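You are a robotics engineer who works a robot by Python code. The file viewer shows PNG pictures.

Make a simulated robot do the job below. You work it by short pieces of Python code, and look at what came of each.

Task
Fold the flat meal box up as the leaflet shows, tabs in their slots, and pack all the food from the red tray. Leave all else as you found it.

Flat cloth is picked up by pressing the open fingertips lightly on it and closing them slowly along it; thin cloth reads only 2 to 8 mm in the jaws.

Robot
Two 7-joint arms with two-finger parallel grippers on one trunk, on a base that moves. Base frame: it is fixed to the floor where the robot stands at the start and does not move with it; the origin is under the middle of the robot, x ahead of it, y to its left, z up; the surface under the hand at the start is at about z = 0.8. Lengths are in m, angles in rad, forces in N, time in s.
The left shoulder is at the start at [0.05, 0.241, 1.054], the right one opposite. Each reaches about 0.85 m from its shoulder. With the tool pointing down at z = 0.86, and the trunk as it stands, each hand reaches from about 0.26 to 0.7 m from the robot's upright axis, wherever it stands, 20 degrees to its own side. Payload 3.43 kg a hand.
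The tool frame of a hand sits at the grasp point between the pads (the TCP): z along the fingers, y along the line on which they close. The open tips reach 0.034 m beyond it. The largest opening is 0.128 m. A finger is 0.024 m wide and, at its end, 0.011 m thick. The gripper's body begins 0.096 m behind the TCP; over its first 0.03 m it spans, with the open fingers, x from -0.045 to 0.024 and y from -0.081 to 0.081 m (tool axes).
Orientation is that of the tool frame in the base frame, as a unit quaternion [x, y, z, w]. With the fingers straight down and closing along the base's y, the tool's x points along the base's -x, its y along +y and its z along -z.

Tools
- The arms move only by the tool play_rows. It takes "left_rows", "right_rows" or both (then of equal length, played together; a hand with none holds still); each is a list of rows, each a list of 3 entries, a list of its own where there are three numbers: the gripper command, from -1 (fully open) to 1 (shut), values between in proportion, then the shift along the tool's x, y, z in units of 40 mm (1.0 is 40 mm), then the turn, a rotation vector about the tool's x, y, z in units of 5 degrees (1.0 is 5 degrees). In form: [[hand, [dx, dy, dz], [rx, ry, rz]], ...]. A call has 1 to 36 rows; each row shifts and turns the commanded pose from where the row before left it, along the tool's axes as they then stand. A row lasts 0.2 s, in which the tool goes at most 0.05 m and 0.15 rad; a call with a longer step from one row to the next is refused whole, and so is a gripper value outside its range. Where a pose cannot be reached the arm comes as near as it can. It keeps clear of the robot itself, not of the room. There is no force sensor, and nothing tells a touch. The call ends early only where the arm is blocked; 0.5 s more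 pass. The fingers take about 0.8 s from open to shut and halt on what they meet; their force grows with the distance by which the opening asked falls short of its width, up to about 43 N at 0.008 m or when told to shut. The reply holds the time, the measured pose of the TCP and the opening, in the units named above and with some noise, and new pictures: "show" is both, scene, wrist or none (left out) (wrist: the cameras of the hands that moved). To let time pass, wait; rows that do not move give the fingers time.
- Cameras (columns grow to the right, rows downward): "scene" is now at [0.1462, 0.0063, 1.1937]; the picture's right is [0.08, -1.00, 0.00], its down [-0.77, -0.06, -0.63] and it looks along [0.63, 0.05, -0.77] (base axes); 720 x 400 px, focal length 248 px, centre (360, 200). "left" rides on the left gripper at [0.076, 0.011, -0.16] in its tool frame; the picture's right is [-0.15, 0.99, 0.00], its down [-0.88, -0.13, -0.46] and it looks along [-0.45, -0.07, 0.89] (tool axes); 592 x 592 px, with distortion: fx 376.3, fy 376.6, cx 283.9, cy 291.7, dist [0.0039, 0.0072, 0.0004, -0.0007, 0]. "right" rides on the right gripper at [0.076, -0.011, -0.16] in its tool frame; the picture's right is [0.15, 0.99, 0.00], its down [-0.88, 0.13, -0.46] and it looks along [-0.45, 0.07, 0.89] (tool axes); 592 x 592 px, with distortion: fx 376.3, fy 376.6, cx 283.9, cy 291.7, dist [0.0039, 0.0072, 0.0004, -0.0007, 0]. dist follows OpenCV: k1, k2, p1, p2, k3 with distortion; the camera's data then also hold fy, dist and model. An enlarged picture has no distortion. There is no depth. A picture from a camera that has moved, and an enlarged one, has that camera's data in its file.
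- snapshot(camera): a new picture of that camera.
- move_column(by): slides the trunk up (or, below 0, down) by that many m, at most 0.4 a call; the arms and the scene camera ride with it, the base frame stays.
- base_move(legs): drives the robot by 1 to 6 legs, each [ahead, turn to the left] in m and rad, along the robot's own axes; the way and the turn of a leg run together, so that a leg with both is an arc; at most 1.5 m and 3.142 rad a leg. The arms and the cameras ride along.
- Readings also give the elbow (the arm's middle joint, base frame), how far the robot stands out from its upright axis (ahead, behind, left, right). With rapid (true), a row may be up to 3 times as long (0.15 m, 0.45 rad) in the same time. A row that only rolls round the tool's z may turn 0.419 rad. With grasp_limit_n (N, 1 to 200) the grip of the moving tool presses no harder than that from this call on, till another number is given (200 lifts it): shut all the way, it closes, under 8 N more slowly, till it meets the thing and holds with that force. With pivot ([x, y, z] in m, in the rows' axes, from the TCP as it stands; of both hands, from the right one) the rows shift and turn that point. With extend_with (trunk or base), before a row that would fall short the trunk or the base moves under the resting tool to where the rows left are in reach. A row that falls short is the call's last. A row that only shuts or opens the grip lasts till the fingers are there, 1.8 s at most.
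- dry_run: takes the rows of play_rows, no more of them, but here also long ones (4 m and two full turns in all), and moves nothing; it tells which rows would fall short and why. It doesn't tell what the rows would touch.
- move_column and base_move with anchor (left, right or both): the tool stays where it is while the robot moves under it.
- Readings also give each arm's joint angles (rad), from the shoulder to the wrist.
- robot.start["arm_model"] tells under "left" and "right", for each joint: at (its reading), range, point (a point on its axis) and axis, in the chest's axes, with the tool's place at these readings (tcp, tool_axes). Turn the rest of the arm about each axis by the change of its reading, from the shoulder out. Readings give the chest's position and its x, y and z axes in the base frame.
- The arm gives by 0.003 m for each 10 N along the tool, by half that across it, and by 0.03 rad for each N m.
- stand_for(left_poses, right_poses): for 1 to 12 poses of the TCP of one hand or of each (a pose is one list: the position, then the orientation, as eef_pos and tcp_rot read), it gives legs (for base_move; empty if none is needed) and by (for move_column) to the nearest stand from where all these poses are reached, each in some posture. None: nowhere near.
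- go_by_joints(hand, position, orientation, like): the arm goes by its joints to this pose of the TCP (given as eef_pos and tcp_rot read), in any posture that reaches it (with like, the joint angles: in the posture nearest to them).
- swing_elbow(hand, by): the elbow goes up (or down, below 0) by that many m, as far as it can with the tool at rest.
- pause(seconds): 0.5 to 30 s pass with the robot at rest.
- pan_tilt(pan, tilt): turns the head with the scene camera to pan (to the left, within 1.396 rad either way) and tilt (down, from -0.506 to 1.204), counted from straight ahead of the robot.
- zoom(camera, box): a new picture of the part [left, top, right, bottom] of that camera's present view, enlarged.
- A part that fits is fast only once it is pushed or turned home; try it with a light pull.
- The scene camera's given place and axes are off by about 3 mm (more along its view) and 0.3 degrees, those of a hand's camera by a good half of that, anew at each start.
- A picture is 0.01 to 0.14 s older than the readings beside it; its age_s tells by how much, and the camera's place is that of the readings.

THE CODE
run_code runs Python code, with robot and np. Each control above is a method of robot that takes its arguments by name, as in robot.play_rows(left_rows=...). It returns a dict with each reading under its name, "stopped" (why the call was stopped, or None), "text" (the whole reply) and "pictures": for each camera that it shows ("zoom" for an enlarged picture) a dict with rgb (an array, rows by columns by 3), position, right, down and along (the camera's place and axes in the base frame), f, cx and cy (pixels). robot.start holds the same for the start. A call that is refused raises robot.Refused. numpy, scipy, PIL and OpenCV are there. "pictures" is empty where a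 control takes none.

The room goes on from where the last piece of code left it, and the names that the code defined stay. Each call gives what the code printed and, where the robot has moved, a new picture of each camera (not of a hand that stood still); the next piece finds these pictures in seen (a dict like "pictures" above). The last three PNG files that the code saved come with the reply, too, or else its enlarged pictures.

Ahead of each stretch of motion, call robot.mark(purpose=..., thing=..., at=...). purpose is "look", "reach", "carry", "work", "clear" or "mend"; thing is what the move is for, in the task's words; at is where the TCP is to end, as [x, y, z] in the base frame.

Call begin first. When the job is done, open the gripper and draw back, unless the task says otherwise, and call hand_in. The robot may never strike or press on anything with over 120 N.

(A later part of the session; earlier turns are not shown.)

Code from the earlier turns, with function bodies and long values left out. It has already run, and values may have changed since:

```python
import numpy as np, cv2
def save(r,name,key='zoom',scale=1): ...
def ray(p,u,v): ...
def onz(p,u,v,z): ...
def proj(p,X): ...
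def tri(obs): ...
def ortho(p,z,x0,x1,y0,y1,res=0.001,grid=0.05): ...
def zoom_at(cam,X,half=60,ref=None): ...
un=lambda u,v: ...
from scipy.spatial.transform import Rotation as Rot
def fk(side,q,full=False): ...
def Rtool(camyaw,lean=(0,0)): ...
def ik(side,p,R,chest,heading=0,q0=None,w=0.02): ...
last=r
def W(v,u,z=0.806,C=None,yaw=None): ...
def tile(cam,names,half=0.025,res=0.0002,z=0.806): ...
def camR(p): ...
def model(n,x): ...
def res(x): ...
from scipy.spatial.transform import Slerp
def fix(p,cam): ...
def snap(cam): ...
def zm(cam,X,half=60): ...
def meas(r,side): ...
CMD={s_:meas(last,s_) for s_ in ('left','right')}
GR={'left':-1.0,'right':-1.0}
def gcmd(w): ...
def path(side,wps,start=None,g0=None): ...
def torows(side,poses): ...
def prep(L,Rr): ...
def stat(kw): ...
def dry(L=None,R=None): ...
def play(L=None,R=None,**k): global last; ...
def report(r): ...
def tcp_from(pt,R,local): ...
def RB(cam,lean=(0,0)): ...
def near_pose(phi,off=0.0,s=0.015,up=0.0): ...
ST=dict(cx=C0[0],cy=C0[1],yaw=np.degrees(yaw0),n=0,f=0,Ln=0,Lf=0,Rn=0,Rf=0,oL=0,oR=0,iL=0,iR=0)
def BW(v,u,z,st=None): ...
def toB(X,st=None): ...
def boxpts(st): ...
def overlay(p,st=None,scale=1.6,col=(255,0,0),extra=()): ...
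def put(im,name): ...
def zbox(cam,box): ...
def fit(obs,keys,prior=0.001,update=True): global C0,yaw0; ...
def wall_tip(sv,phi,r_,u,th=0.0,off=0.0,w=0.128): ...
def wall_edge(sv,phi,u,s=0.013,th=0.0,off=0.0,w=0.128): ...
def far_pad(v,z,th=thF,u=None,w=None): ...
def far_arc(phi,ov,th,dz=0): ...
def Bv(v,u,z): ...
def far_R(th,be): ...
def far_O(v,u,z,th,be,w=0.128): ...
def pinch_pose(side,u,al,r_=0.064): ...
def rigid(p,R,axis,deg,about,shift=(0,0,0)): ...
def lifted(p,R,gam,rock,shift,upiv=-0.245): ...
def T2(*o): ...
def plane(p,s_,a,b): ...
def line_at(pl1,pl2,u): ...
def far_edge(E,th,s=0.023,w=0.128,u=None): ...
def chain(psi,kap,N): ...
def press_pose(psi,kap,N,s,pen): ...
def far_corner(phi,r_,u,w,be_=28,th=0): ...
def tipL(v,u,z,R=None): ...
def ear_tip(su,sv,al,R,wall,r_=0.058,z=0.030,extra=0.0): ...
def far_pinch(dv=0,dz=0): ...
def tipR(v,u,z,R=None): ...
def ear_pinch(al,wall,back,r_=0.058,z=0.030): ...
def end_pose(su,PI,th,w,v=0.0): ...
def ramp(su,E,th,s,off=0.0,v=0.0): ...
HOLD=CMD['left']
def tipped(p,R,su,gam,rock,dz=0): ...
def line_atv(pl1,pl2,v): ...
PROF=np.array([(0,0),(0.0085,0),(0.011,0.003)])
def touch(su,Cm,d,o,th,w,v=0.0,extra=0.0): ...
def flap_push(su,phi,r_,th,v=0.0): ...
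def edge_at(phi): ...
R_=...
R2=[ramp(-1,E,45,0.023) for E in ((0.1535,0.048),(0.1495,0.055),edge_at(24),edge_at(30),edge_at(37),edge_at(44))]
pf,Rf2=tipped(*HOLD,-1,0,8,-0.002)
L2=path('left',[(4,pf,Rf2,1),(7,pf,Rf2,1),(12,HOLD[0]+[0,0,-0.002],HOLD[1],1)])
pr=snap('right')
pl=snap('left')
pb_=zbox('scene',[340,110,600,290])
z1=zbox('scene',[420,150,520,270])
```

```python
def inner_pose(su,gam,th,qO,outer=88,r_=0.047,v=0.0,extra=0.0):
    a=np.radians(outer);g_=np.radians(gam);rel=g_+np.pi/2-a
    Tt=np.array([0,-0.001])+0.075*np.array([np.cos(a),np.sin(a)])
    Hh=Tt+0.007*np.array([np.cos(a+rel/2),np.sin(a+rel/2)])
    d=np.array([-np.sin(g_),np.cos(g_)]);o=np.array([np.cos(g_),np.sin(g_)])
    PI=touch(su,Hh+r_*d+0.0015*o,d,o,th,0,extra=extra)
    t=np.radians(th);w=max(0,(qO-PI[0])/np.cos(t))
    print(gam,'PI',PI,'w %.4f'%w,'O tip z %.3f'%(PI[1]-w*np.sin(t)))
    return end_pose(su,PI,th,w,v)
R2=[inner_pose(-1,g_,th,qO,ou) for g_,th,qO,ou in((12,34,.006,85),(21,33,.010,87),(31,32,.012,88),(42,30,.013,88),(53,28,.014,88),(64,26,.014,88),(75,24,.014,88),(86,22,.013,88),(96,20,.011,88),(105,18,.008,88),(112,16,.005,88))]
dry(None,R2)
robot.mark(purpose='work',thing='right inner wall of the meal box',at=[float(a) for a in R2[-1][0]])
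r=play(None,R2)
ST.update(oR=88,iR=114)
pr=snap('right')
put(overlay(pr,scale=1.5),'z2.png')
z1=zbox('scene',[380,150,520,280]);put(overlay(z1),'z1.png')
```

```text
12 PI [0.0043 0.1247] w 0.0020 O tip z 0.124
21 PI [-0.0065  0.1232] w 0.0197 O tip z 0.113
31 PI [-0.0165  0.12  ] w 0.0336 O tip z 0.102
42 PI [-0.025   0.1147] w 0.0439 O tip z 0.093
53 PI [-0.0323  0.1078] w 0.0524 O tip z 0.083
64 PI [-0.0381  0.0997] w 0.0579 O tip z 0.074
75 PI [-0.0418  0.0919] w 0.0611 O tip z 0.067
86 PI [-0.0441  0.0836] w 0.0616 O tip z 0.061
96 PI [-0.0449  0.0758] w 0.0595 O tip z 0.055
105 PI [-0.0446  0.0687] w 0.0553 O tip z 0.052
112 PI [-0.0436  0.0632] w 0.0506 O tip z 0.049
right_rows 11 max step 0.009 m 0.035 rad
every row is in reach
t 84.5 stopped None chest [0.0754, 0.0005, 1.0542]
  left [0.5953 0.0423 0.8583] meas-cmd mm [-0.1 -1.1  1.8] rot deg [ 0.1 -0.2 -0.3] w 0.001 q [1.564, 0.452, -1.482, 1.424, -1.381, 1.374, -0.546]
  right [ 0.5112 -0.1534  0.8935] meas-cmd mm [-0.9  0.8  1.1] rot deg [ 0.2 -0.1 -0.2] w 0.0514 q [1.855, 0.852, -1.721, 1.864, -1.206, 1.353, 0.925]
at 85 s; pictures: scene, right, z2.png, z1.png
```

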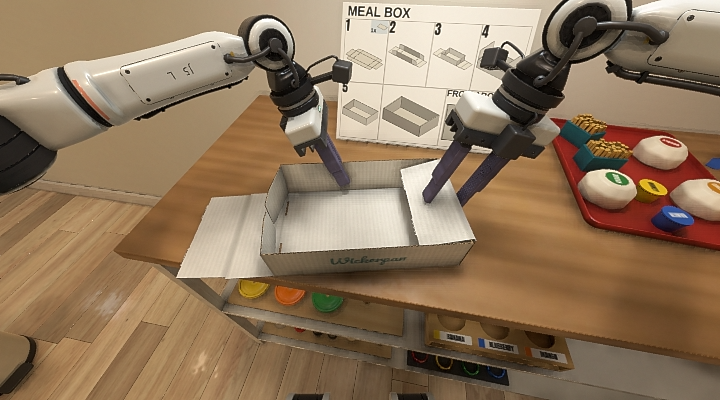

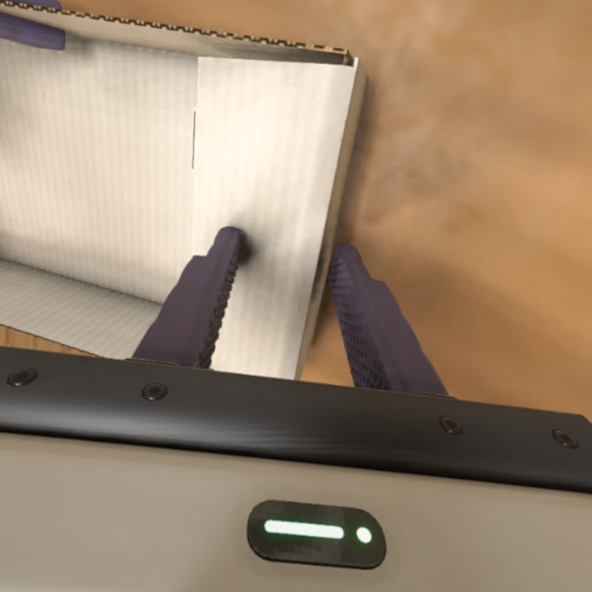

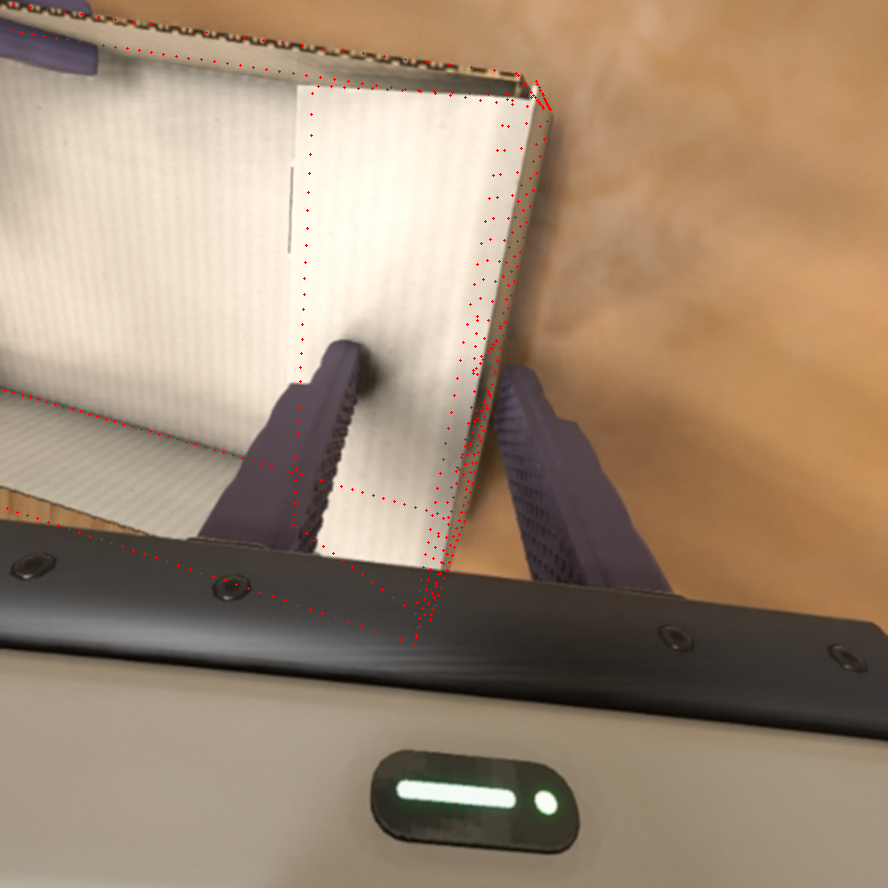

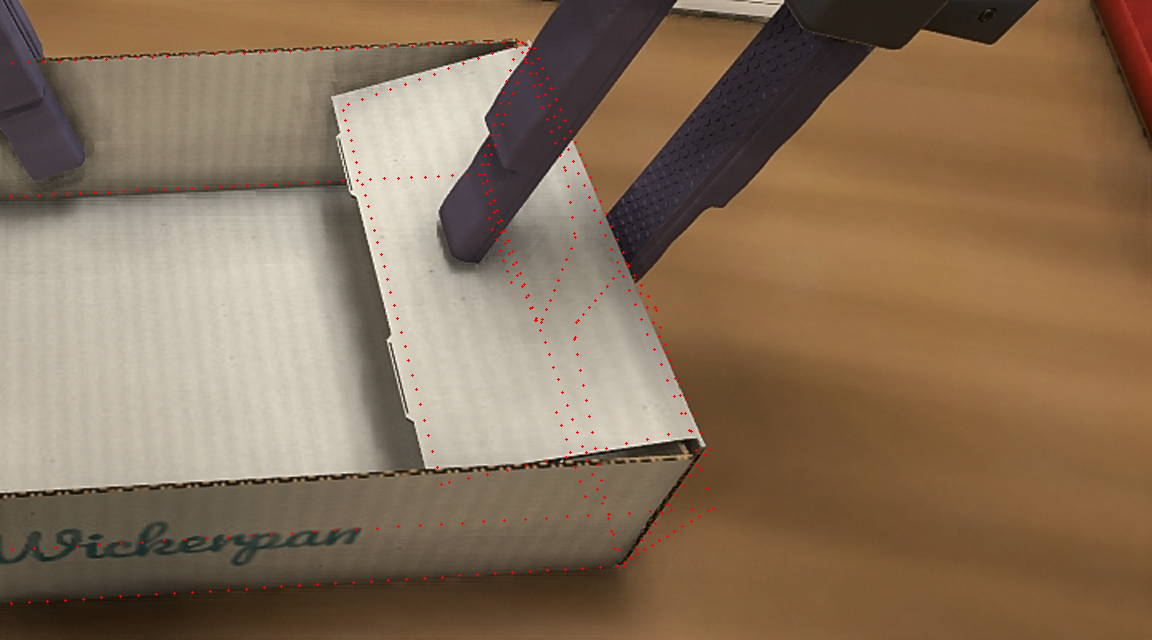

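```python
R2=[inner_pose(-1,g_,th,qO,ou) for g_,th,qO,ou in((121,13.5,.003,89),(131,11,.002,89.5),(141,8,.0015,90),(150,5.5,.001,90),(158,3.5,.001,90),(165,2,.001,90),(171,1,.001,90),(176,0,.001,90))]
R2+=[end_pose(-1,(-0.004,0.0315),0,0.003)]
dry(None,R2)
robot.mark(purpose='work',thing='right inner wall of the meal box, tabs into their slots',at=[float(a) for a in R2[-1][0]])
r=play(None,R2)
ST.update(oR=90,iR=180,n=88)
pr=snap('right')
put(overlay(pr,scale=1.5),'z2.png')
z1=zbox('scene',[400,170,500,280]);save(z1,'z1.png',scale=1.6)
```

```text
121 PI [-0.0428  0.0564] w 0.0471 O tip z 0.045
131 PI [-0.0398  0.0492] w 0.0426 O tip z 0.041
141 PI [-0.0357  0.0428] w 0.0376 O tip z 0.038
150 PI [-0.0305  0.0377] w 0.0317 O tip z 0.035
158 PI [-0.0253  0.0338] w 0.0263 O tip z 0.032
165 PI [-0.0203  0.031 ] w 0.0213 O tip z 0.030
171 PI [-0.0157  0.029 ] w 0.0167 O tip z 0.029
176 PI [-0.0117  0.0278] w 0.0127 O tip z 0.028
right_rows 9 max step 0.005 m 0.052 rad
every row is in reach
t 87.3 stopped None chest [0.0743, -0.0007, 1.0564]
  left [0.5945 0.0399 0.8581] meas-cmd mm [-0.9 -3.5  1.6] rot deg [ 0.2 -0.2  0. ] w 0.001 q [1.564, 0.45, -1.484, 1.426, -1.382, 1.37, -0.539]
  right [ 0.5109 -0.1615  0.8694] meas-cmd mm [-1.7  0.1  0.4] rot deg [ 0.1 -0.2 -0. ] w 0.0059 q [1.911, 0.689, -1.833, 1.859, -1.335, 1.456, 1.065]
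at 87 s; pictures: scene, right, z2.png, z1.png
```

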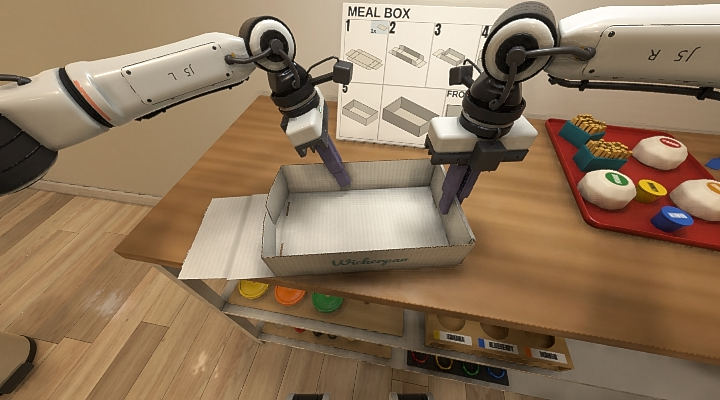

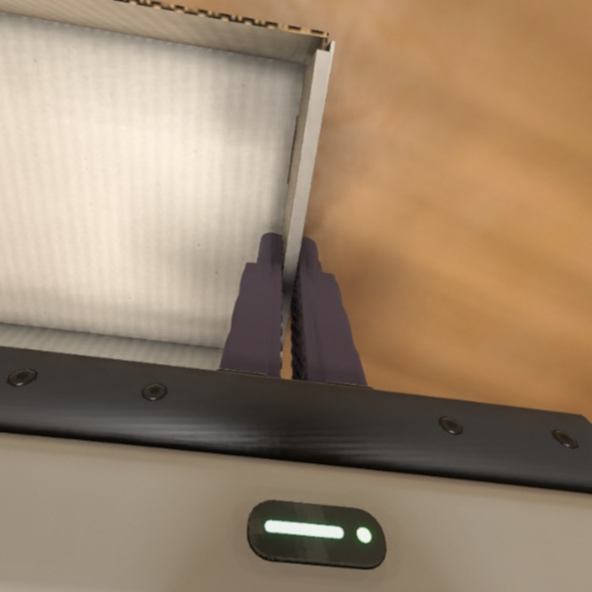

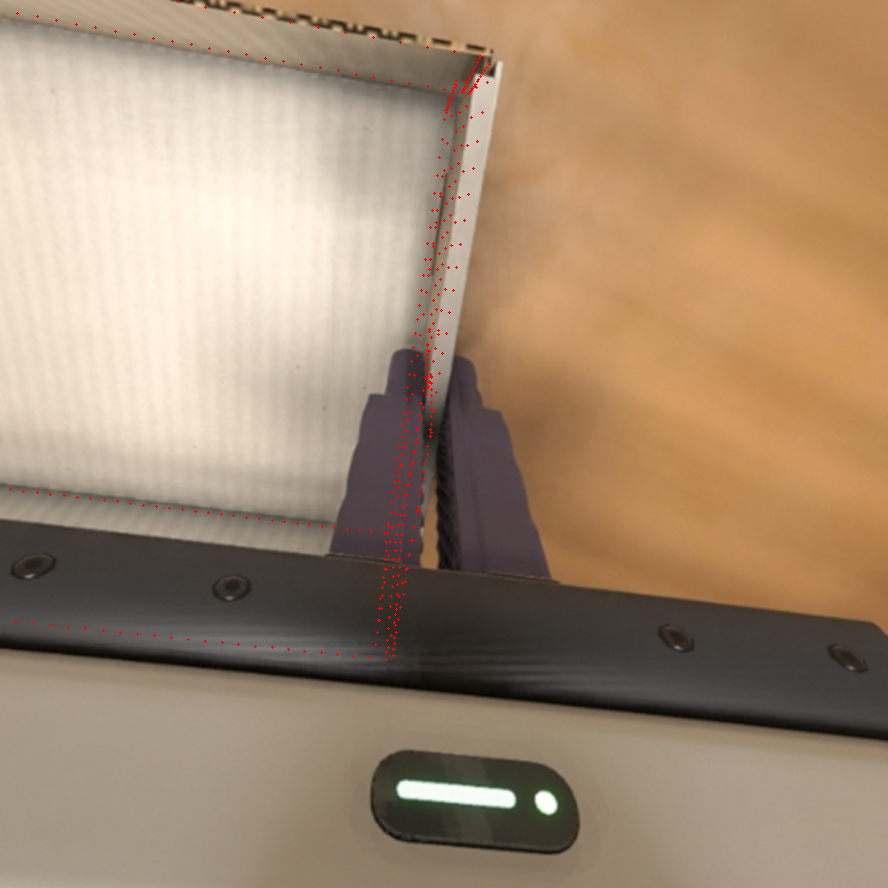

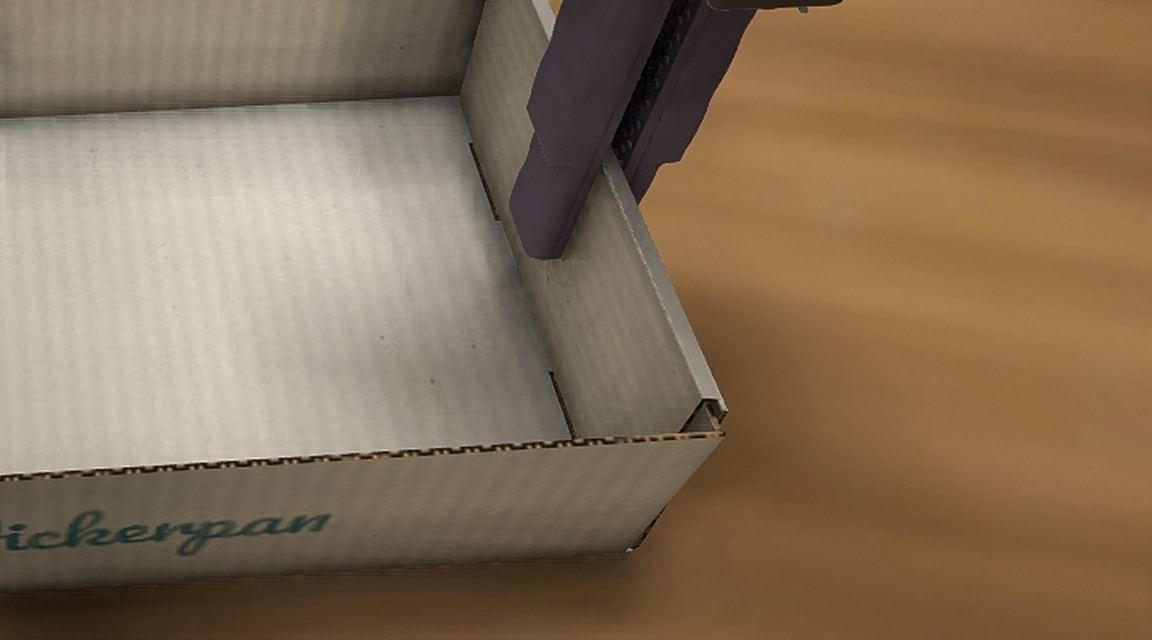

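```python
print(last['text'])
before=zbox('scene',[425,200,485,250])
R2=[end_pose(-1,(-0.0025,0.029),0,0.0),end_pose(-1,(-0.0025,0.026),0,0.0),end_pose(-1,(-0.0025,0.024),0,0.0)]
robot.mark(purpose='work',thing='right inner wall of the meal box, tabs into their slots',at=[float(a) for a in R2[-1][0]])
r=play(None,R2);print(r['text'][:300])
after=zbox('scene',[425,200,485,250])
put(np.vstack([before['rgb'],after['rgb']]),'z1.png')
```

```text
t: 87.3
left_eef_pos: [0.5945, 0.0399, 0.8581]
left_tcp_rot: [0.721, -0.671, 0.115, 0.129]
left_width: 0.001
left_joint angles: [1.564, 0.45, -1.484, 1.426, -1.382, 1.37, -0.539]
left_elbow: [0.4128, 0.3589, 1.0544]
right_eef_pos: [0.5109, -0.1615, 0.8694]
right_tcp_rot: [1.0, 0.03, 0.002, -0.001]
right_width: 0.0059
right_joint angles: [1.911, 0.689, -1.833, 1.859, -1.335, 1.456, 1.065]
right_elbow: [0.3663, -0.4239, 1.1333]
right joints allow a turn about the tool's z of: [1.92, -4.014]
trunk travel left (down, up): [-0.225, 0.176]
robot x, y, heading: [0.0783, 0.0, -0.005]
stands out: [0.588, 0.28, 0.423, 0.489]
chest position: [0.0743, -0.0007, 1.0564]
chest axes: [[1.0, -0.0001, 0.0005], [0.0001, 1.0, 0.0002], [-0.0005, -0.0002, 1.0]]
head pan, tilt: [0.002, 0.85]
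t 88.1 stopped None chest [0.0742, 0.0003, 1.0556]
  left [0.5943 0.04   0.8581] meas-cmd mm [-1.1 -3.4  1.6] rot deg [ 0.  -0.2 -0.1] w 0.001 q [1.562, 0.45, -1.484, 1.424, -1.386, 1.367, -0.539]
  right [ 0.5109 -0.1614  0.8694] meas-cmd mm [-1.7  0.2  7.9] rot deg [ 0.1 -0.2  0.1] w 0.0057 q [1.908, 0.688, -1.831, 1.855, -1.335, 1.457, 1.059]
t: 88.1
left_eef_pos: [0.5943, 0.04, 0.8581]
left_tcp_rot: [0.72, -0.672, 0.116, 0.13]
left_width: 0.001
left_joint angles: [1.562, 0.45, -1.484, 1.424, -1.386, 1.367, -0.539]
left_elbow: [0.4128, 0.3589, 1.0544]
right_eef_pos: [0.5109, -0.1614, 0.8694]
right_tcp_rot: [1.0, 0.031, 0.002, -0.001]
rig
at 88 s; pictures: scene, z1.png
```

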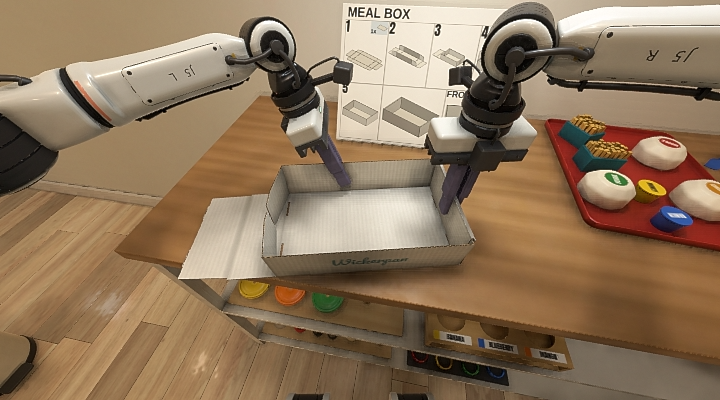

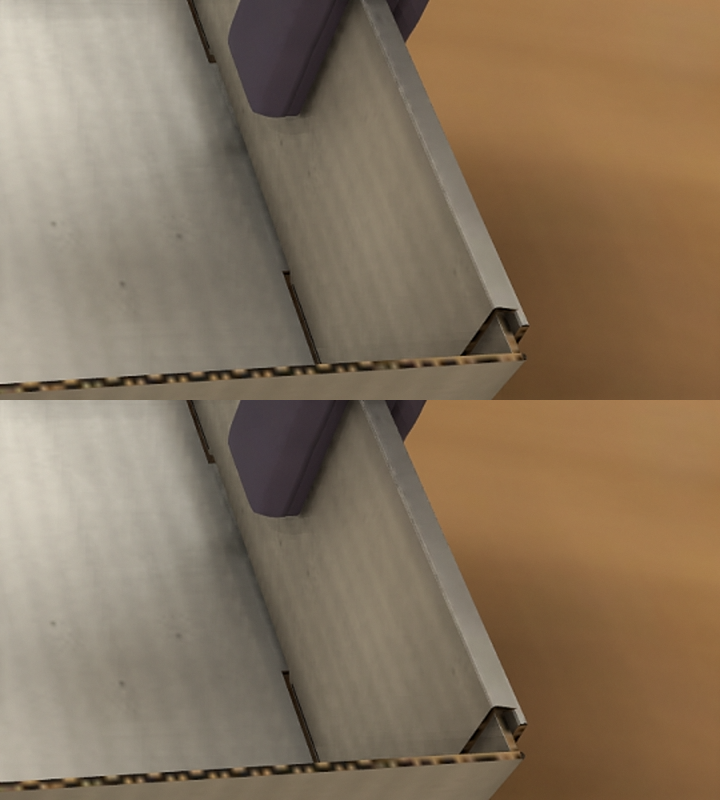

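```python
R2=[end_pose(-1,(-0.0025,0.0305),0,0.0),end_pose(-1,(-0.0225,0.0315),0,0.04)]
robot.mark(purpose='clear',thing='right end wall of the meal box',at=[float(a) for a in R2[-1][0]])
r=play(None,R2)
after2=zbox('scene',[425,200,485,250]);far2=zbox('scene',[405,160,465,210])
put(np.vstack([after2['rgb'],far2['rgb']]),'z1.png')
save(zbox('right',[220,10,400,190]),'z2.png',scale=1.3)
```

```text
t 89.2 stopped None chest [0.0755, -0.0, 1.0556]
  left [0.5945 0.0402 0.8581] meas-cmd mm [-0.9 -3.2  1.6] rot deg [-0.1 -0.1  0. ] w 0.001 q [1.564, 0.452, -1.484, 1.426, -1.382, 1.37, -0.539]
  right [ 0.5109 -0.162   0.871 ] meas-cmd mm [-1.7 -0.4  2. ] rot deg [ 0.  -0.2  0.1] w 0.0395 q [1.909, 0.689, -1.829, 1.862, -1.335, 1.459, 1.065]
at 89 s; pictures: scene, right, z1.png, z2.png
```

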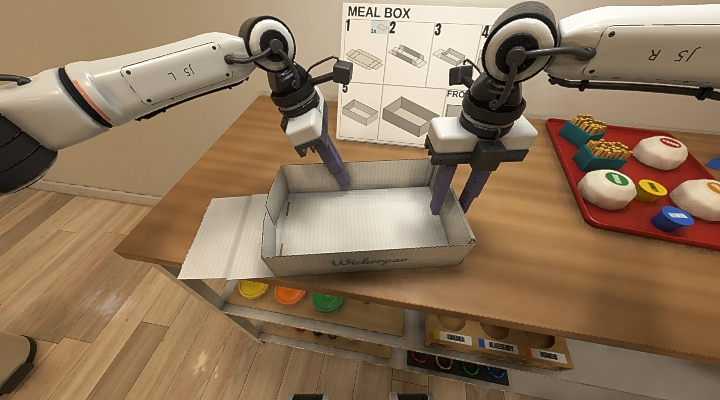

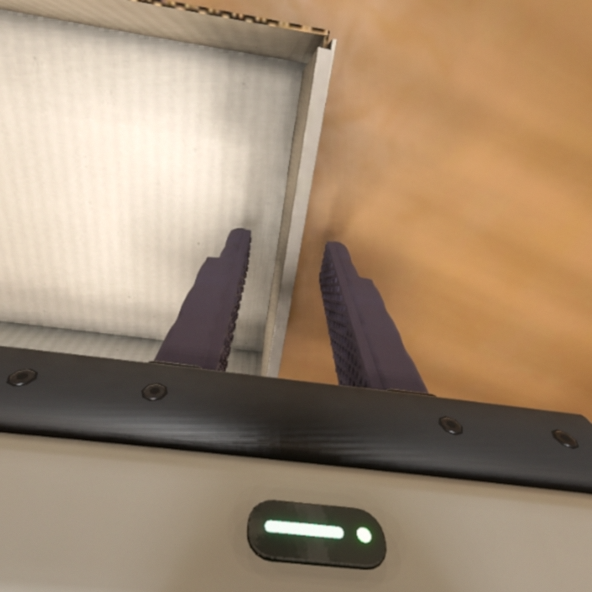

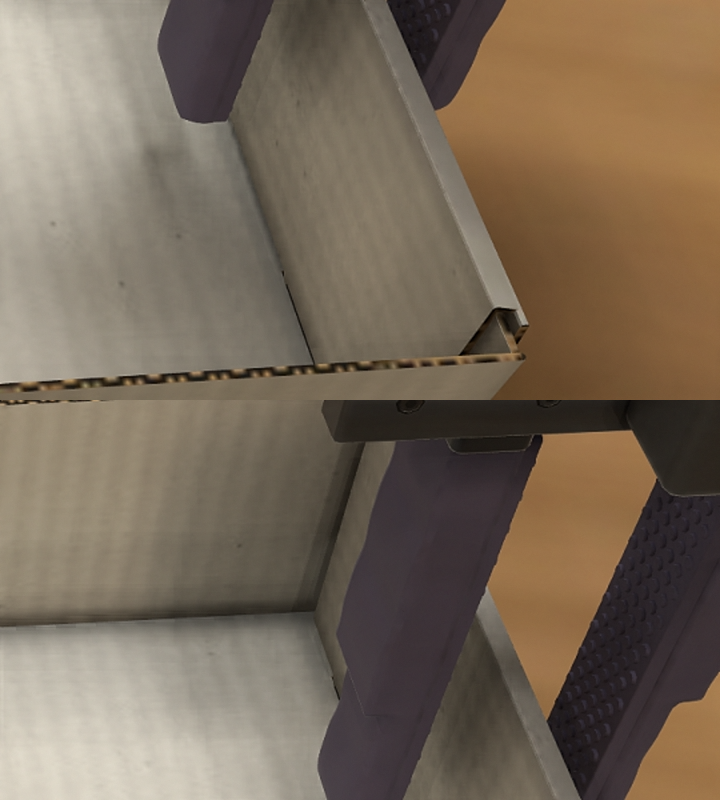

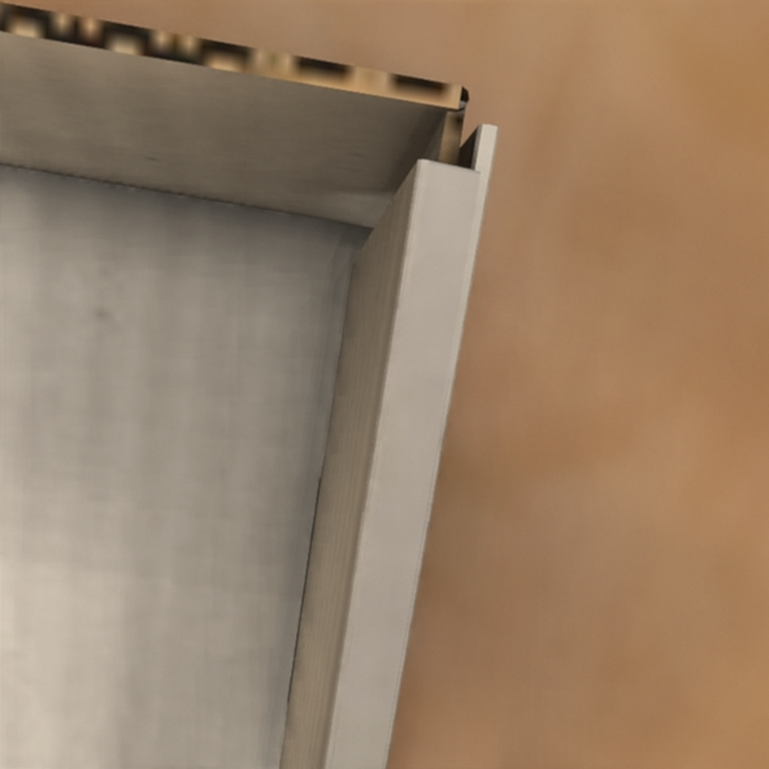

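```python
pa_=zbox('scene',[160,140,400,300]);pb_=zbox('scene',[340,130,580,290])
put(overlay(pa_),'z1.png');put(overlay(pb_),'z2.png')
```

```text
at 89 s; pictures: z1.png, z2.png
```

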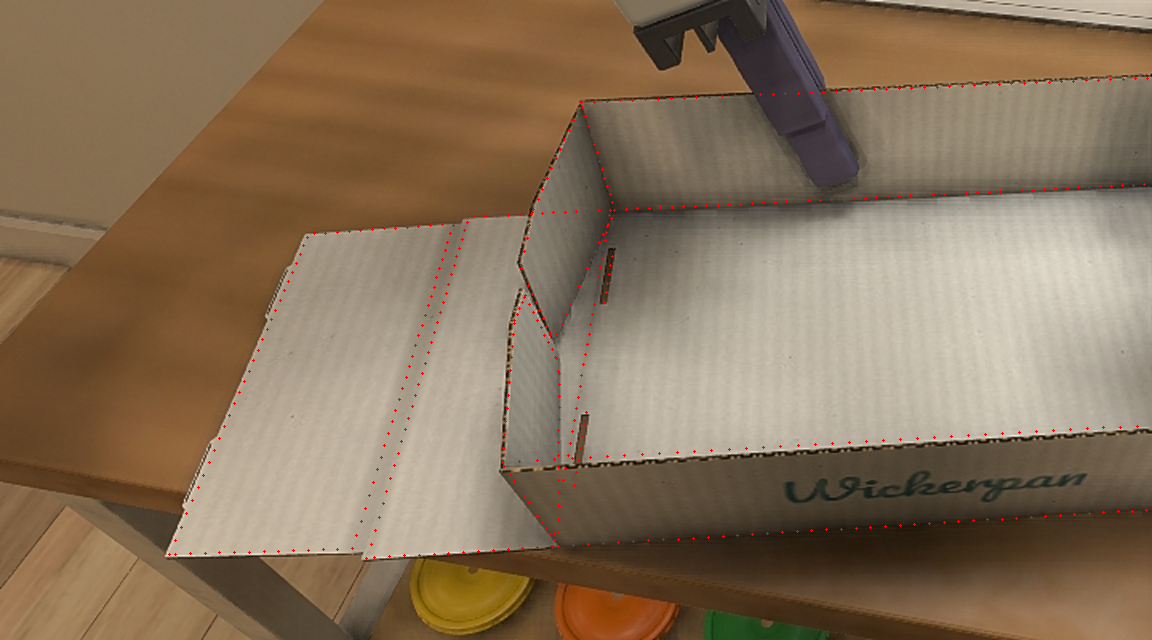

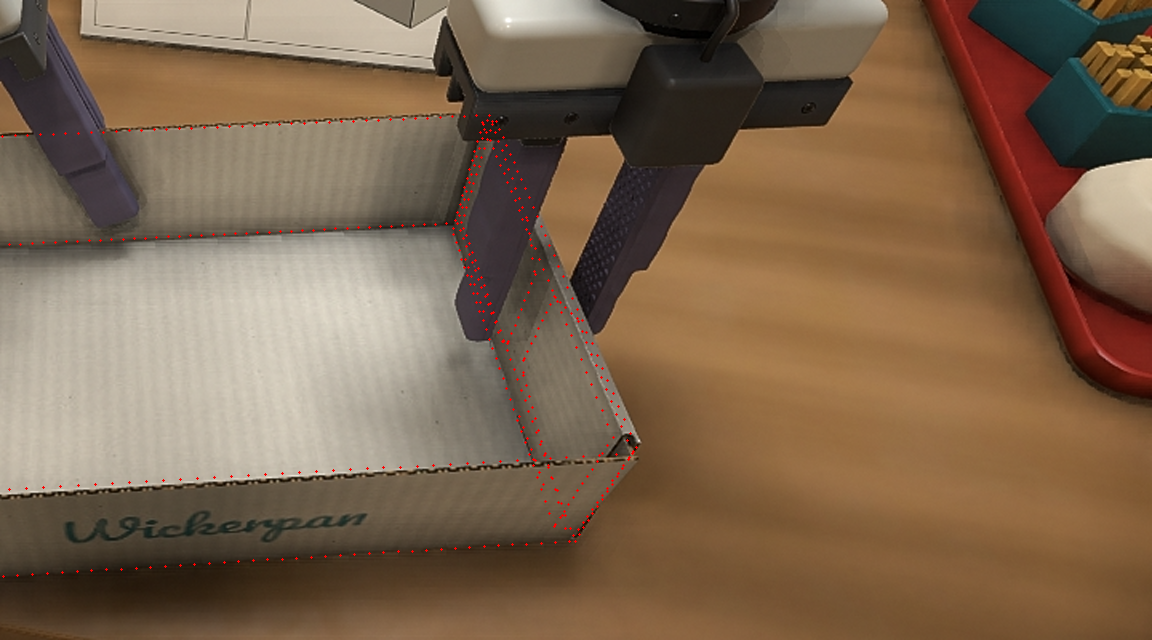

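```python
fit([(pa_,1.6,'wallLn',502,470),(pb_,1.6,'wallRn',638,459),(pa_,1.6,'earBLn',520,291),(pa_,1.6,'earBLf',519,263),(pa_,1.6,'wallLf',581,101),
 (pa_,1.6,'inLf',304,235),(pa_,1.6,'inLn',165,556),(pa_,1.6,'slotLf+',612,249),(pa_,1.6,'slotLf-',604,303),(pa_,1.6,'slotLn+',585,415),(pb_,1.6,'baseRf',454,223),(pb_,1.6,'baseRn',575,540)],['cx','cy','yaw','n','f','Ln','Lf'])
TE=[onz(pa_,u/1.6,v/1.6,0.802) for u,v in((0,462),(185,492),(600,563),(1000,630))]
for X in TE: print(X,toB(X))
sh=Bv(-0.015,0,0)
L=path('left',[(3,CMD['left'][0]+sh+[0,0,0.002],CMD['left'][1],1)])
Rh=RB(0,(20,90));phd=tcp_from(BW(-0.015,-0.035,0.0005),Rh,[0,0,0.034])
p,Q=CMD['right']
R_=path('right',[(3,p+[0,0.002,0.066],Q,GR['right']),(7,phd+[0,-0.005,0.075],Rh,1),(10,phd+[0,0,0.008],Rh,1),(12,phd+[0,0,-0.007],Rh,1)])
dry(L,R_)
robot.mark(purpose='reach',thing='hold the floor of the meal box',at=[float(a) for a in phd])
r=play(L,R_)
ST['cx']+=sh[0];ST['cy']+=sh[1]
pa_=zbox('scene',[160,150,400,310]);put(overlay(pa_),'z1.png')
```

```text
{'cx': 0.5033, 'cy': -0.0083, 'yaw': 3.683, 'n': 85.7664, 'f': 87.8737, 'Ln': 81.8715, 'Lf': 78.2775} res mm [-0.4  0.6 -1.  -0.1  0.4  2.3 -0.   0.1 -0.3 -0.3  1.5  0.3  1.2  0.5
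  0.1 -0.5 -0.3  0.4  0.4 -0.6  1.  -0.6 -2.4 -0.1]
[0.4398 0.3937 0.802 ] [-0.0376  0.4053 -0.0015]
[0.425  0.3055 0.802 ] [-0.058   0.3182 -0.0015]
[0.3924 0.1207 0.802 ] [-0.1023  0.1359 -0.0015]
[ 0.3646 -0.0408  0.802 ] [-0.1405 -0.0235 -0.0015]
left_rows 12 max step 0.007 m 0.000 rad
right_rows 12 max step 0.035 m 0.087 rad
every row is in reach
t 91.9 stopped None chest [0.0745, 0.0, 1.0544]
  left [0.5807 0.0422 0.8575] meas-cmd mm [ 0.3 -0.2 -1. ] rot deg [-0.1 -0.1  0. ] w 0.001 q [1.564, 0.48, -1.484, 1.496, -1.389, 1.363, -0.497]
  right [ 0.4899 -0.0554  0.8353] meas-cmd mm [-1.4  0.4  6.4] rot deg [ 0.2 -0.3  0.1] w 0.0 q [1.756, 0.649, -1.784, 1.916, -1.323, 1.1, 1.134]
at 92 s; pictures: scene, right, left, z1.png
```

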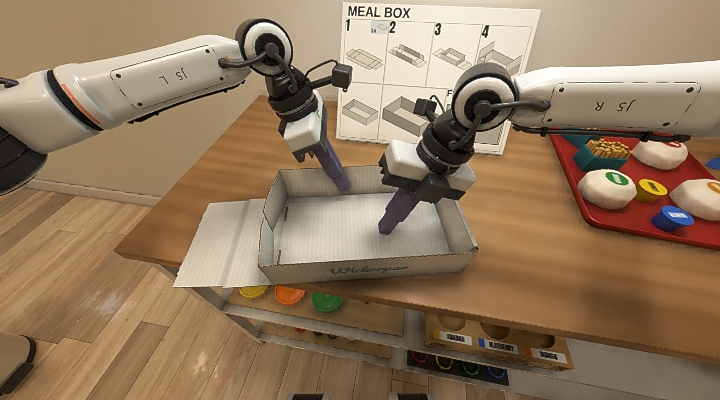

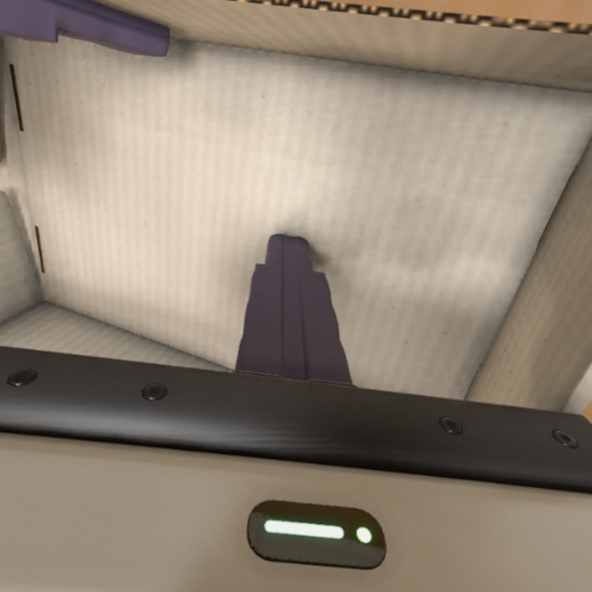

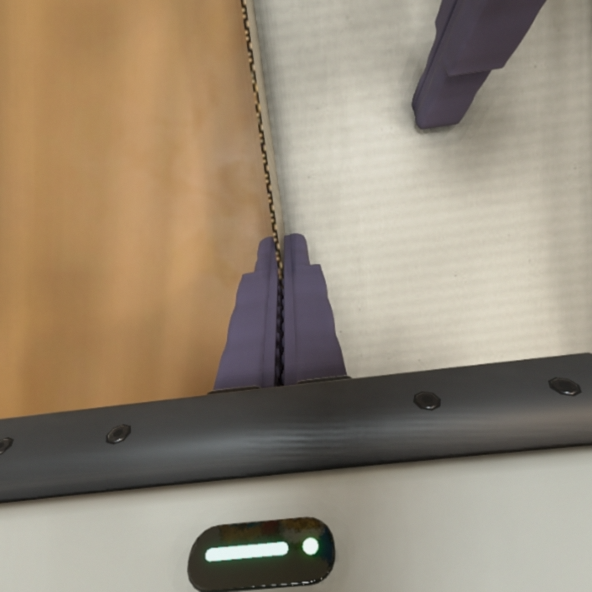

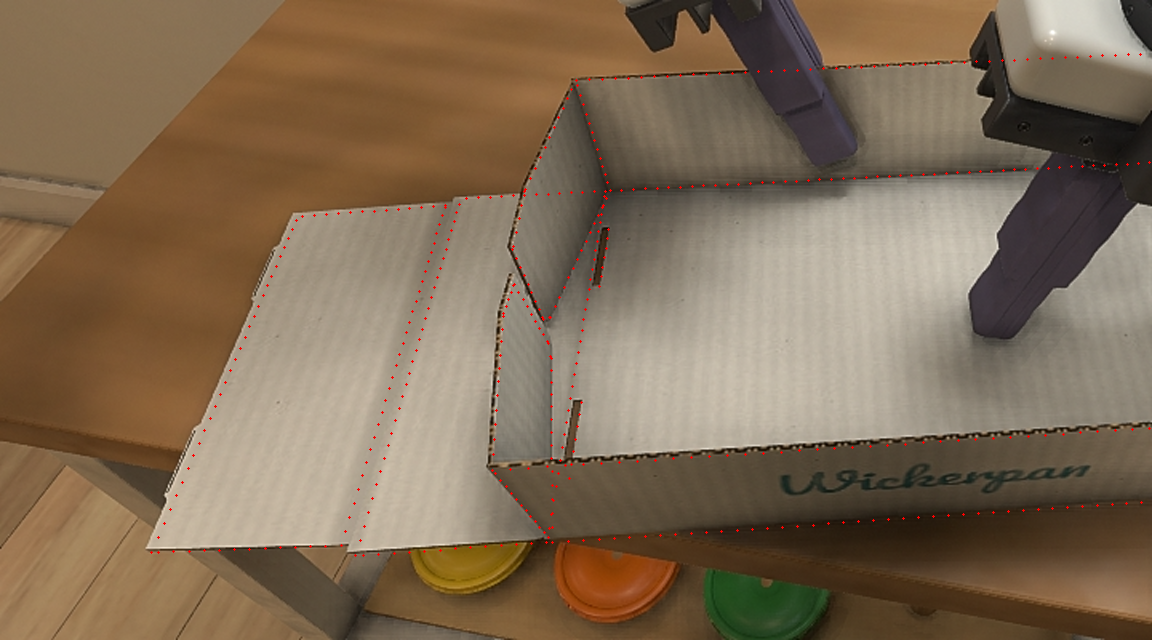

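```python
fit([(pa_,1.6,'wallLn',488,465),(pa_,1.6,'earBLn',510,275),(pa_,1.6,'earBLf',509,246),(pa_,1.6,'wallLf',572,80),
 (pa_,1.6,'inLf',293,213),(pa_,1.6,'inLn',146,549),(pa_,1.6,'slotLf+',605,228),(pa_,1.6,'slotLf-',597,285),(pa_,1.6,'slotLn+',577,401),(pa_,1.6,('wallLn','wallRn'),1100,427),(pa_,1.6,('baseLn','baseRn'),1100,505)],['cx','cy','yaw','n','f','Ln','Lf'])
p,Q=CMD['left'];vC=-0.080;g3=gcmd(0.035)
pw,Rw,_=end_pose(1,(0.180,0.015),45,0,vC)
sl=Slerp([0,1],Rot.from_matrix([Q,Rw]));print(np.degrees(Rot.from_matrix(Q.T@Rw).magnitude()))
L0=[(p,Q,g3)]
L=path('left',[(3,p+Bv(0.003,0.02,0.075),sl(0.1).as_matrix(),g3),(7,)+tipL(0.03,0.21,0.125,sl(0.45).as_matrix())+(1,),(12,pw+Bv(0.01,-0.01,0.04),sl(0.92).as_matrix(),1),(14,pw,Rw,1)],g0=g3)
E0=edge_at(0)
L+=[end_pose(1,(0.176,-0.010),45,0,vC),ramp(1,E0,45,0.022,off=0.012,v=vC),ramp(1,E0,45,0.023,off=0.002,v=vC)]
for a in L[-4:]: print(toB(a[0]+a[1]@[0,0,0.034]))
L2=[ramp(1,edge_at(ph),45,0.023,v=vC) for ph in (2,7,13,20,27,34,40)]
L3=[ramp(1,edge_at(46),45,0.023,v=-0.074)]+[flap_push(1,phi,r_,th,v) for phi,r_,th,v in((53,0.132,44,-0.060),(61,.131,43,-0.043),(69,.13,41,-0.027),(77,.129,39,-0.013),(84,.128,37,-0.004),(89,.128,35,0),(91,.128,35,0))]
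dry(L0+L+L2+L3)
```

```text
{'cx': 0.4892, 'cy': -0.0071, 'yaw': 3.5412, 'n': 86.1712, 'f': 87.9871, 'Ln': 82.1184, 'Lf': 78.5185} res mm [-0.7  0.   0.4  2.5 -0.   0.4  0.  -0.8  0.7  0.4  0.6 -0.4 -0.  -0.4
 -0.8  0.  -0.2 -0.8 -0.1  0.7]
91.46371470414574
[-0.08   0.336  0.015]
[-0.08   0.332 -0.01 ]
[-0.08    0.3132 -0.0343]
[-0.08    0.3054 -0.028 ]
left_rows 33 max step 0.055 m 0.150 rad
every row is in reach
at 92 s; pictures: scene
```

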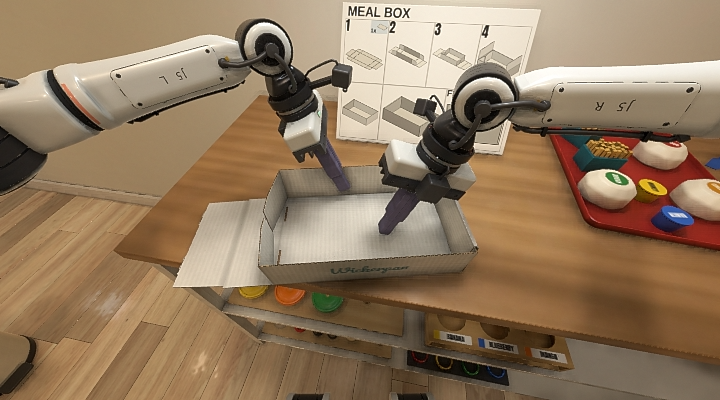

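```python
L=path('left',[(3,p+Bv(0.003,0.02,0.075),sl(0.1).as_matrix(),g3),(8,)+tipL(0.03,0.21,0.125,sl(0.48).as_matrix())+(1,),(14,pw+Bv(0.01,-0.01,0.04),sl(0.92).as_matrix(),1),(16,pw,Rw,1)],g0=g3)
L+=[end_pose(1,(0.175,-0.010),45,0,vC),ramp(1,E0,45,0.021,off=0.009,v=vC),ramp(1,E0,45,0.023,off=0.002,v=vC)]
stat(prep(L0+L,None))
robot.mark(purpose='reach',thing='left end flap of the meal box',at=[float(a) for a in L[-1][0]])
r=play(L0+L)
pl=snap('left');put(overlay(pl,scale=1.5),'z2.png')
pa_=zbox('scene',[120,170,340,320]);put(overlay(pa_),'z1.png')
```

```text
left_rows 20 max step 0.043 m 0.121 rad
t 96.8 stopped None chest [0.0744, -0.0001, 1.0515]
  left [0.3883 0.3154 0.7989] meas-cmd mm [-0.7 -1.4 -0.7] rot deg [-0.2 -0.1  0.1] w 0.0 q [1.276, 1.719, -1.6, 2.012, -0.833, 1.093, 0.03]
  right [ 0.49   -0.0553  0.8353] meas-cmd mm [-1.3  0.5  6.4] rot deg [ 0.2 -0.4 -0. ] w 0.0 q [1.761, 0.649, -1.78, 1.916, -1.318, 1.107, 1.136]
at 97 s; pictures: scene, left, z2.png, z1.png
```

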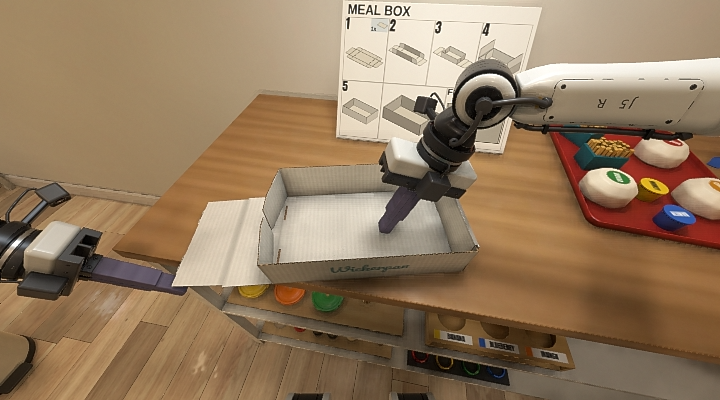

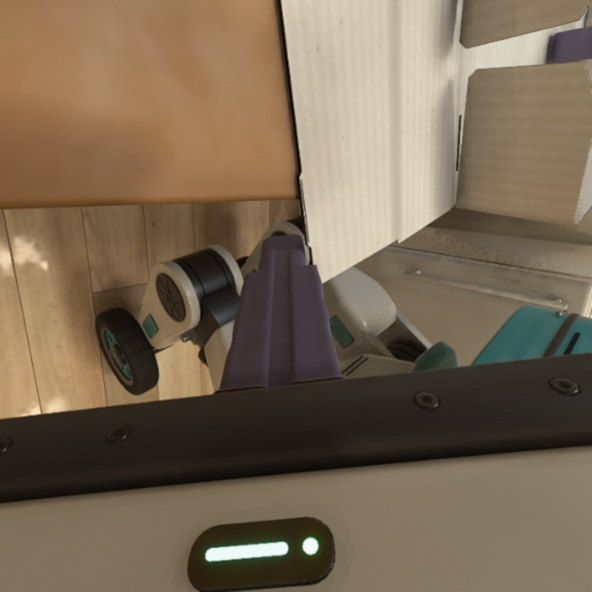

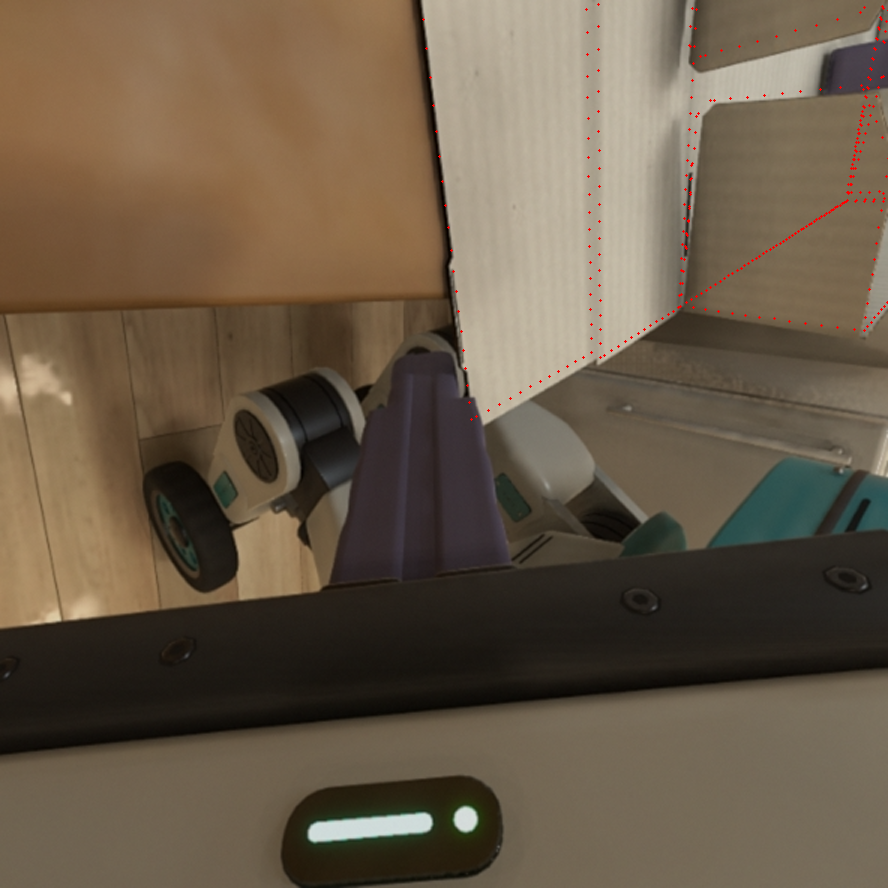

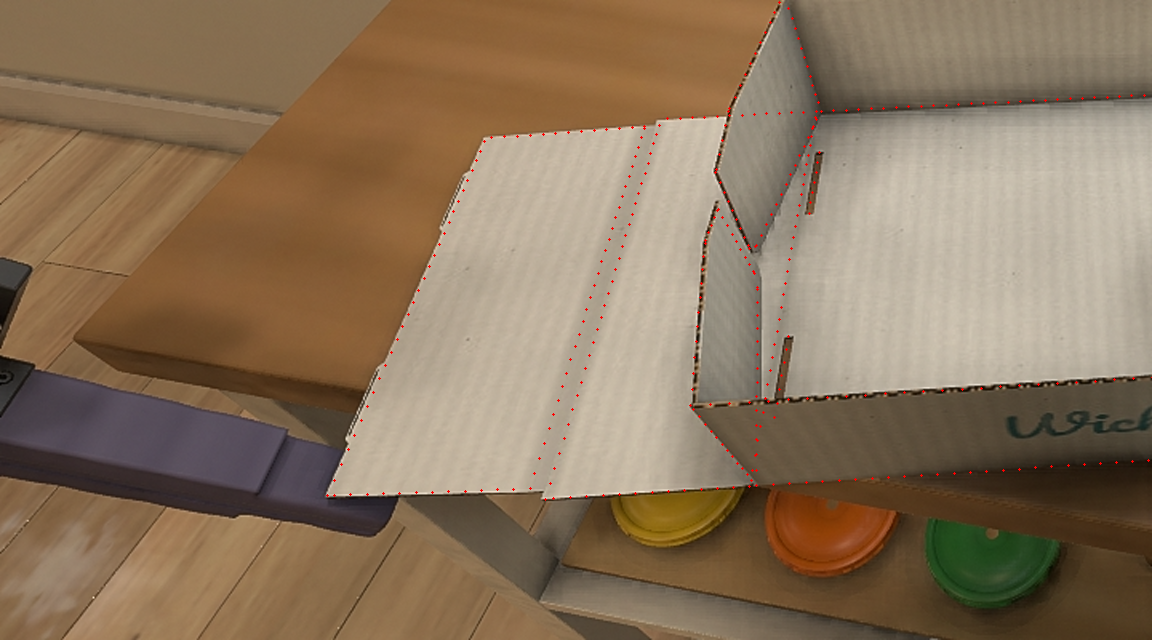

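```python
robot.mark(purpose='work',thing='left end wall of the meal box',at=[float(a) for a in L3[-1][0]])
r=play(L2)
ST.update(oL=40,iL=0)
pl=snap('left');put(overlay(pl,scale=1.5),'z2.png')
pa_=zbox('scene',[130,150,350,300]);put(overlay(pa_),'z1.png')
pb_=zbox('scene',[400,180,520,290]);save(pb_,'z3.png')
```

```text
t 99.2 stopped None chest [0.0744, -0.0, 1.0515]
  left [0.3927 0.2789 0.902 ] meas-cmd mm [ 1.4 -0.9  0.1] rot deg [-0.2 -0.  -0.1] w 0.0 q [1.381, 1.716, -1.339, 2.133, -0.801, 1.251, 0.368]
  right [ 0.49   -0.0553  0.8353] meas-cmd mm [-1.3  0.5  6.4] rot deg [ 0.2 -0.5 -0.2] w 0.0 q [1.761, 0.649, -1.78, 1.916, -1.318, 1.107, 1.136]
at 99 s; pictures: scene, left, z2.png, z1.png, z3.png
```

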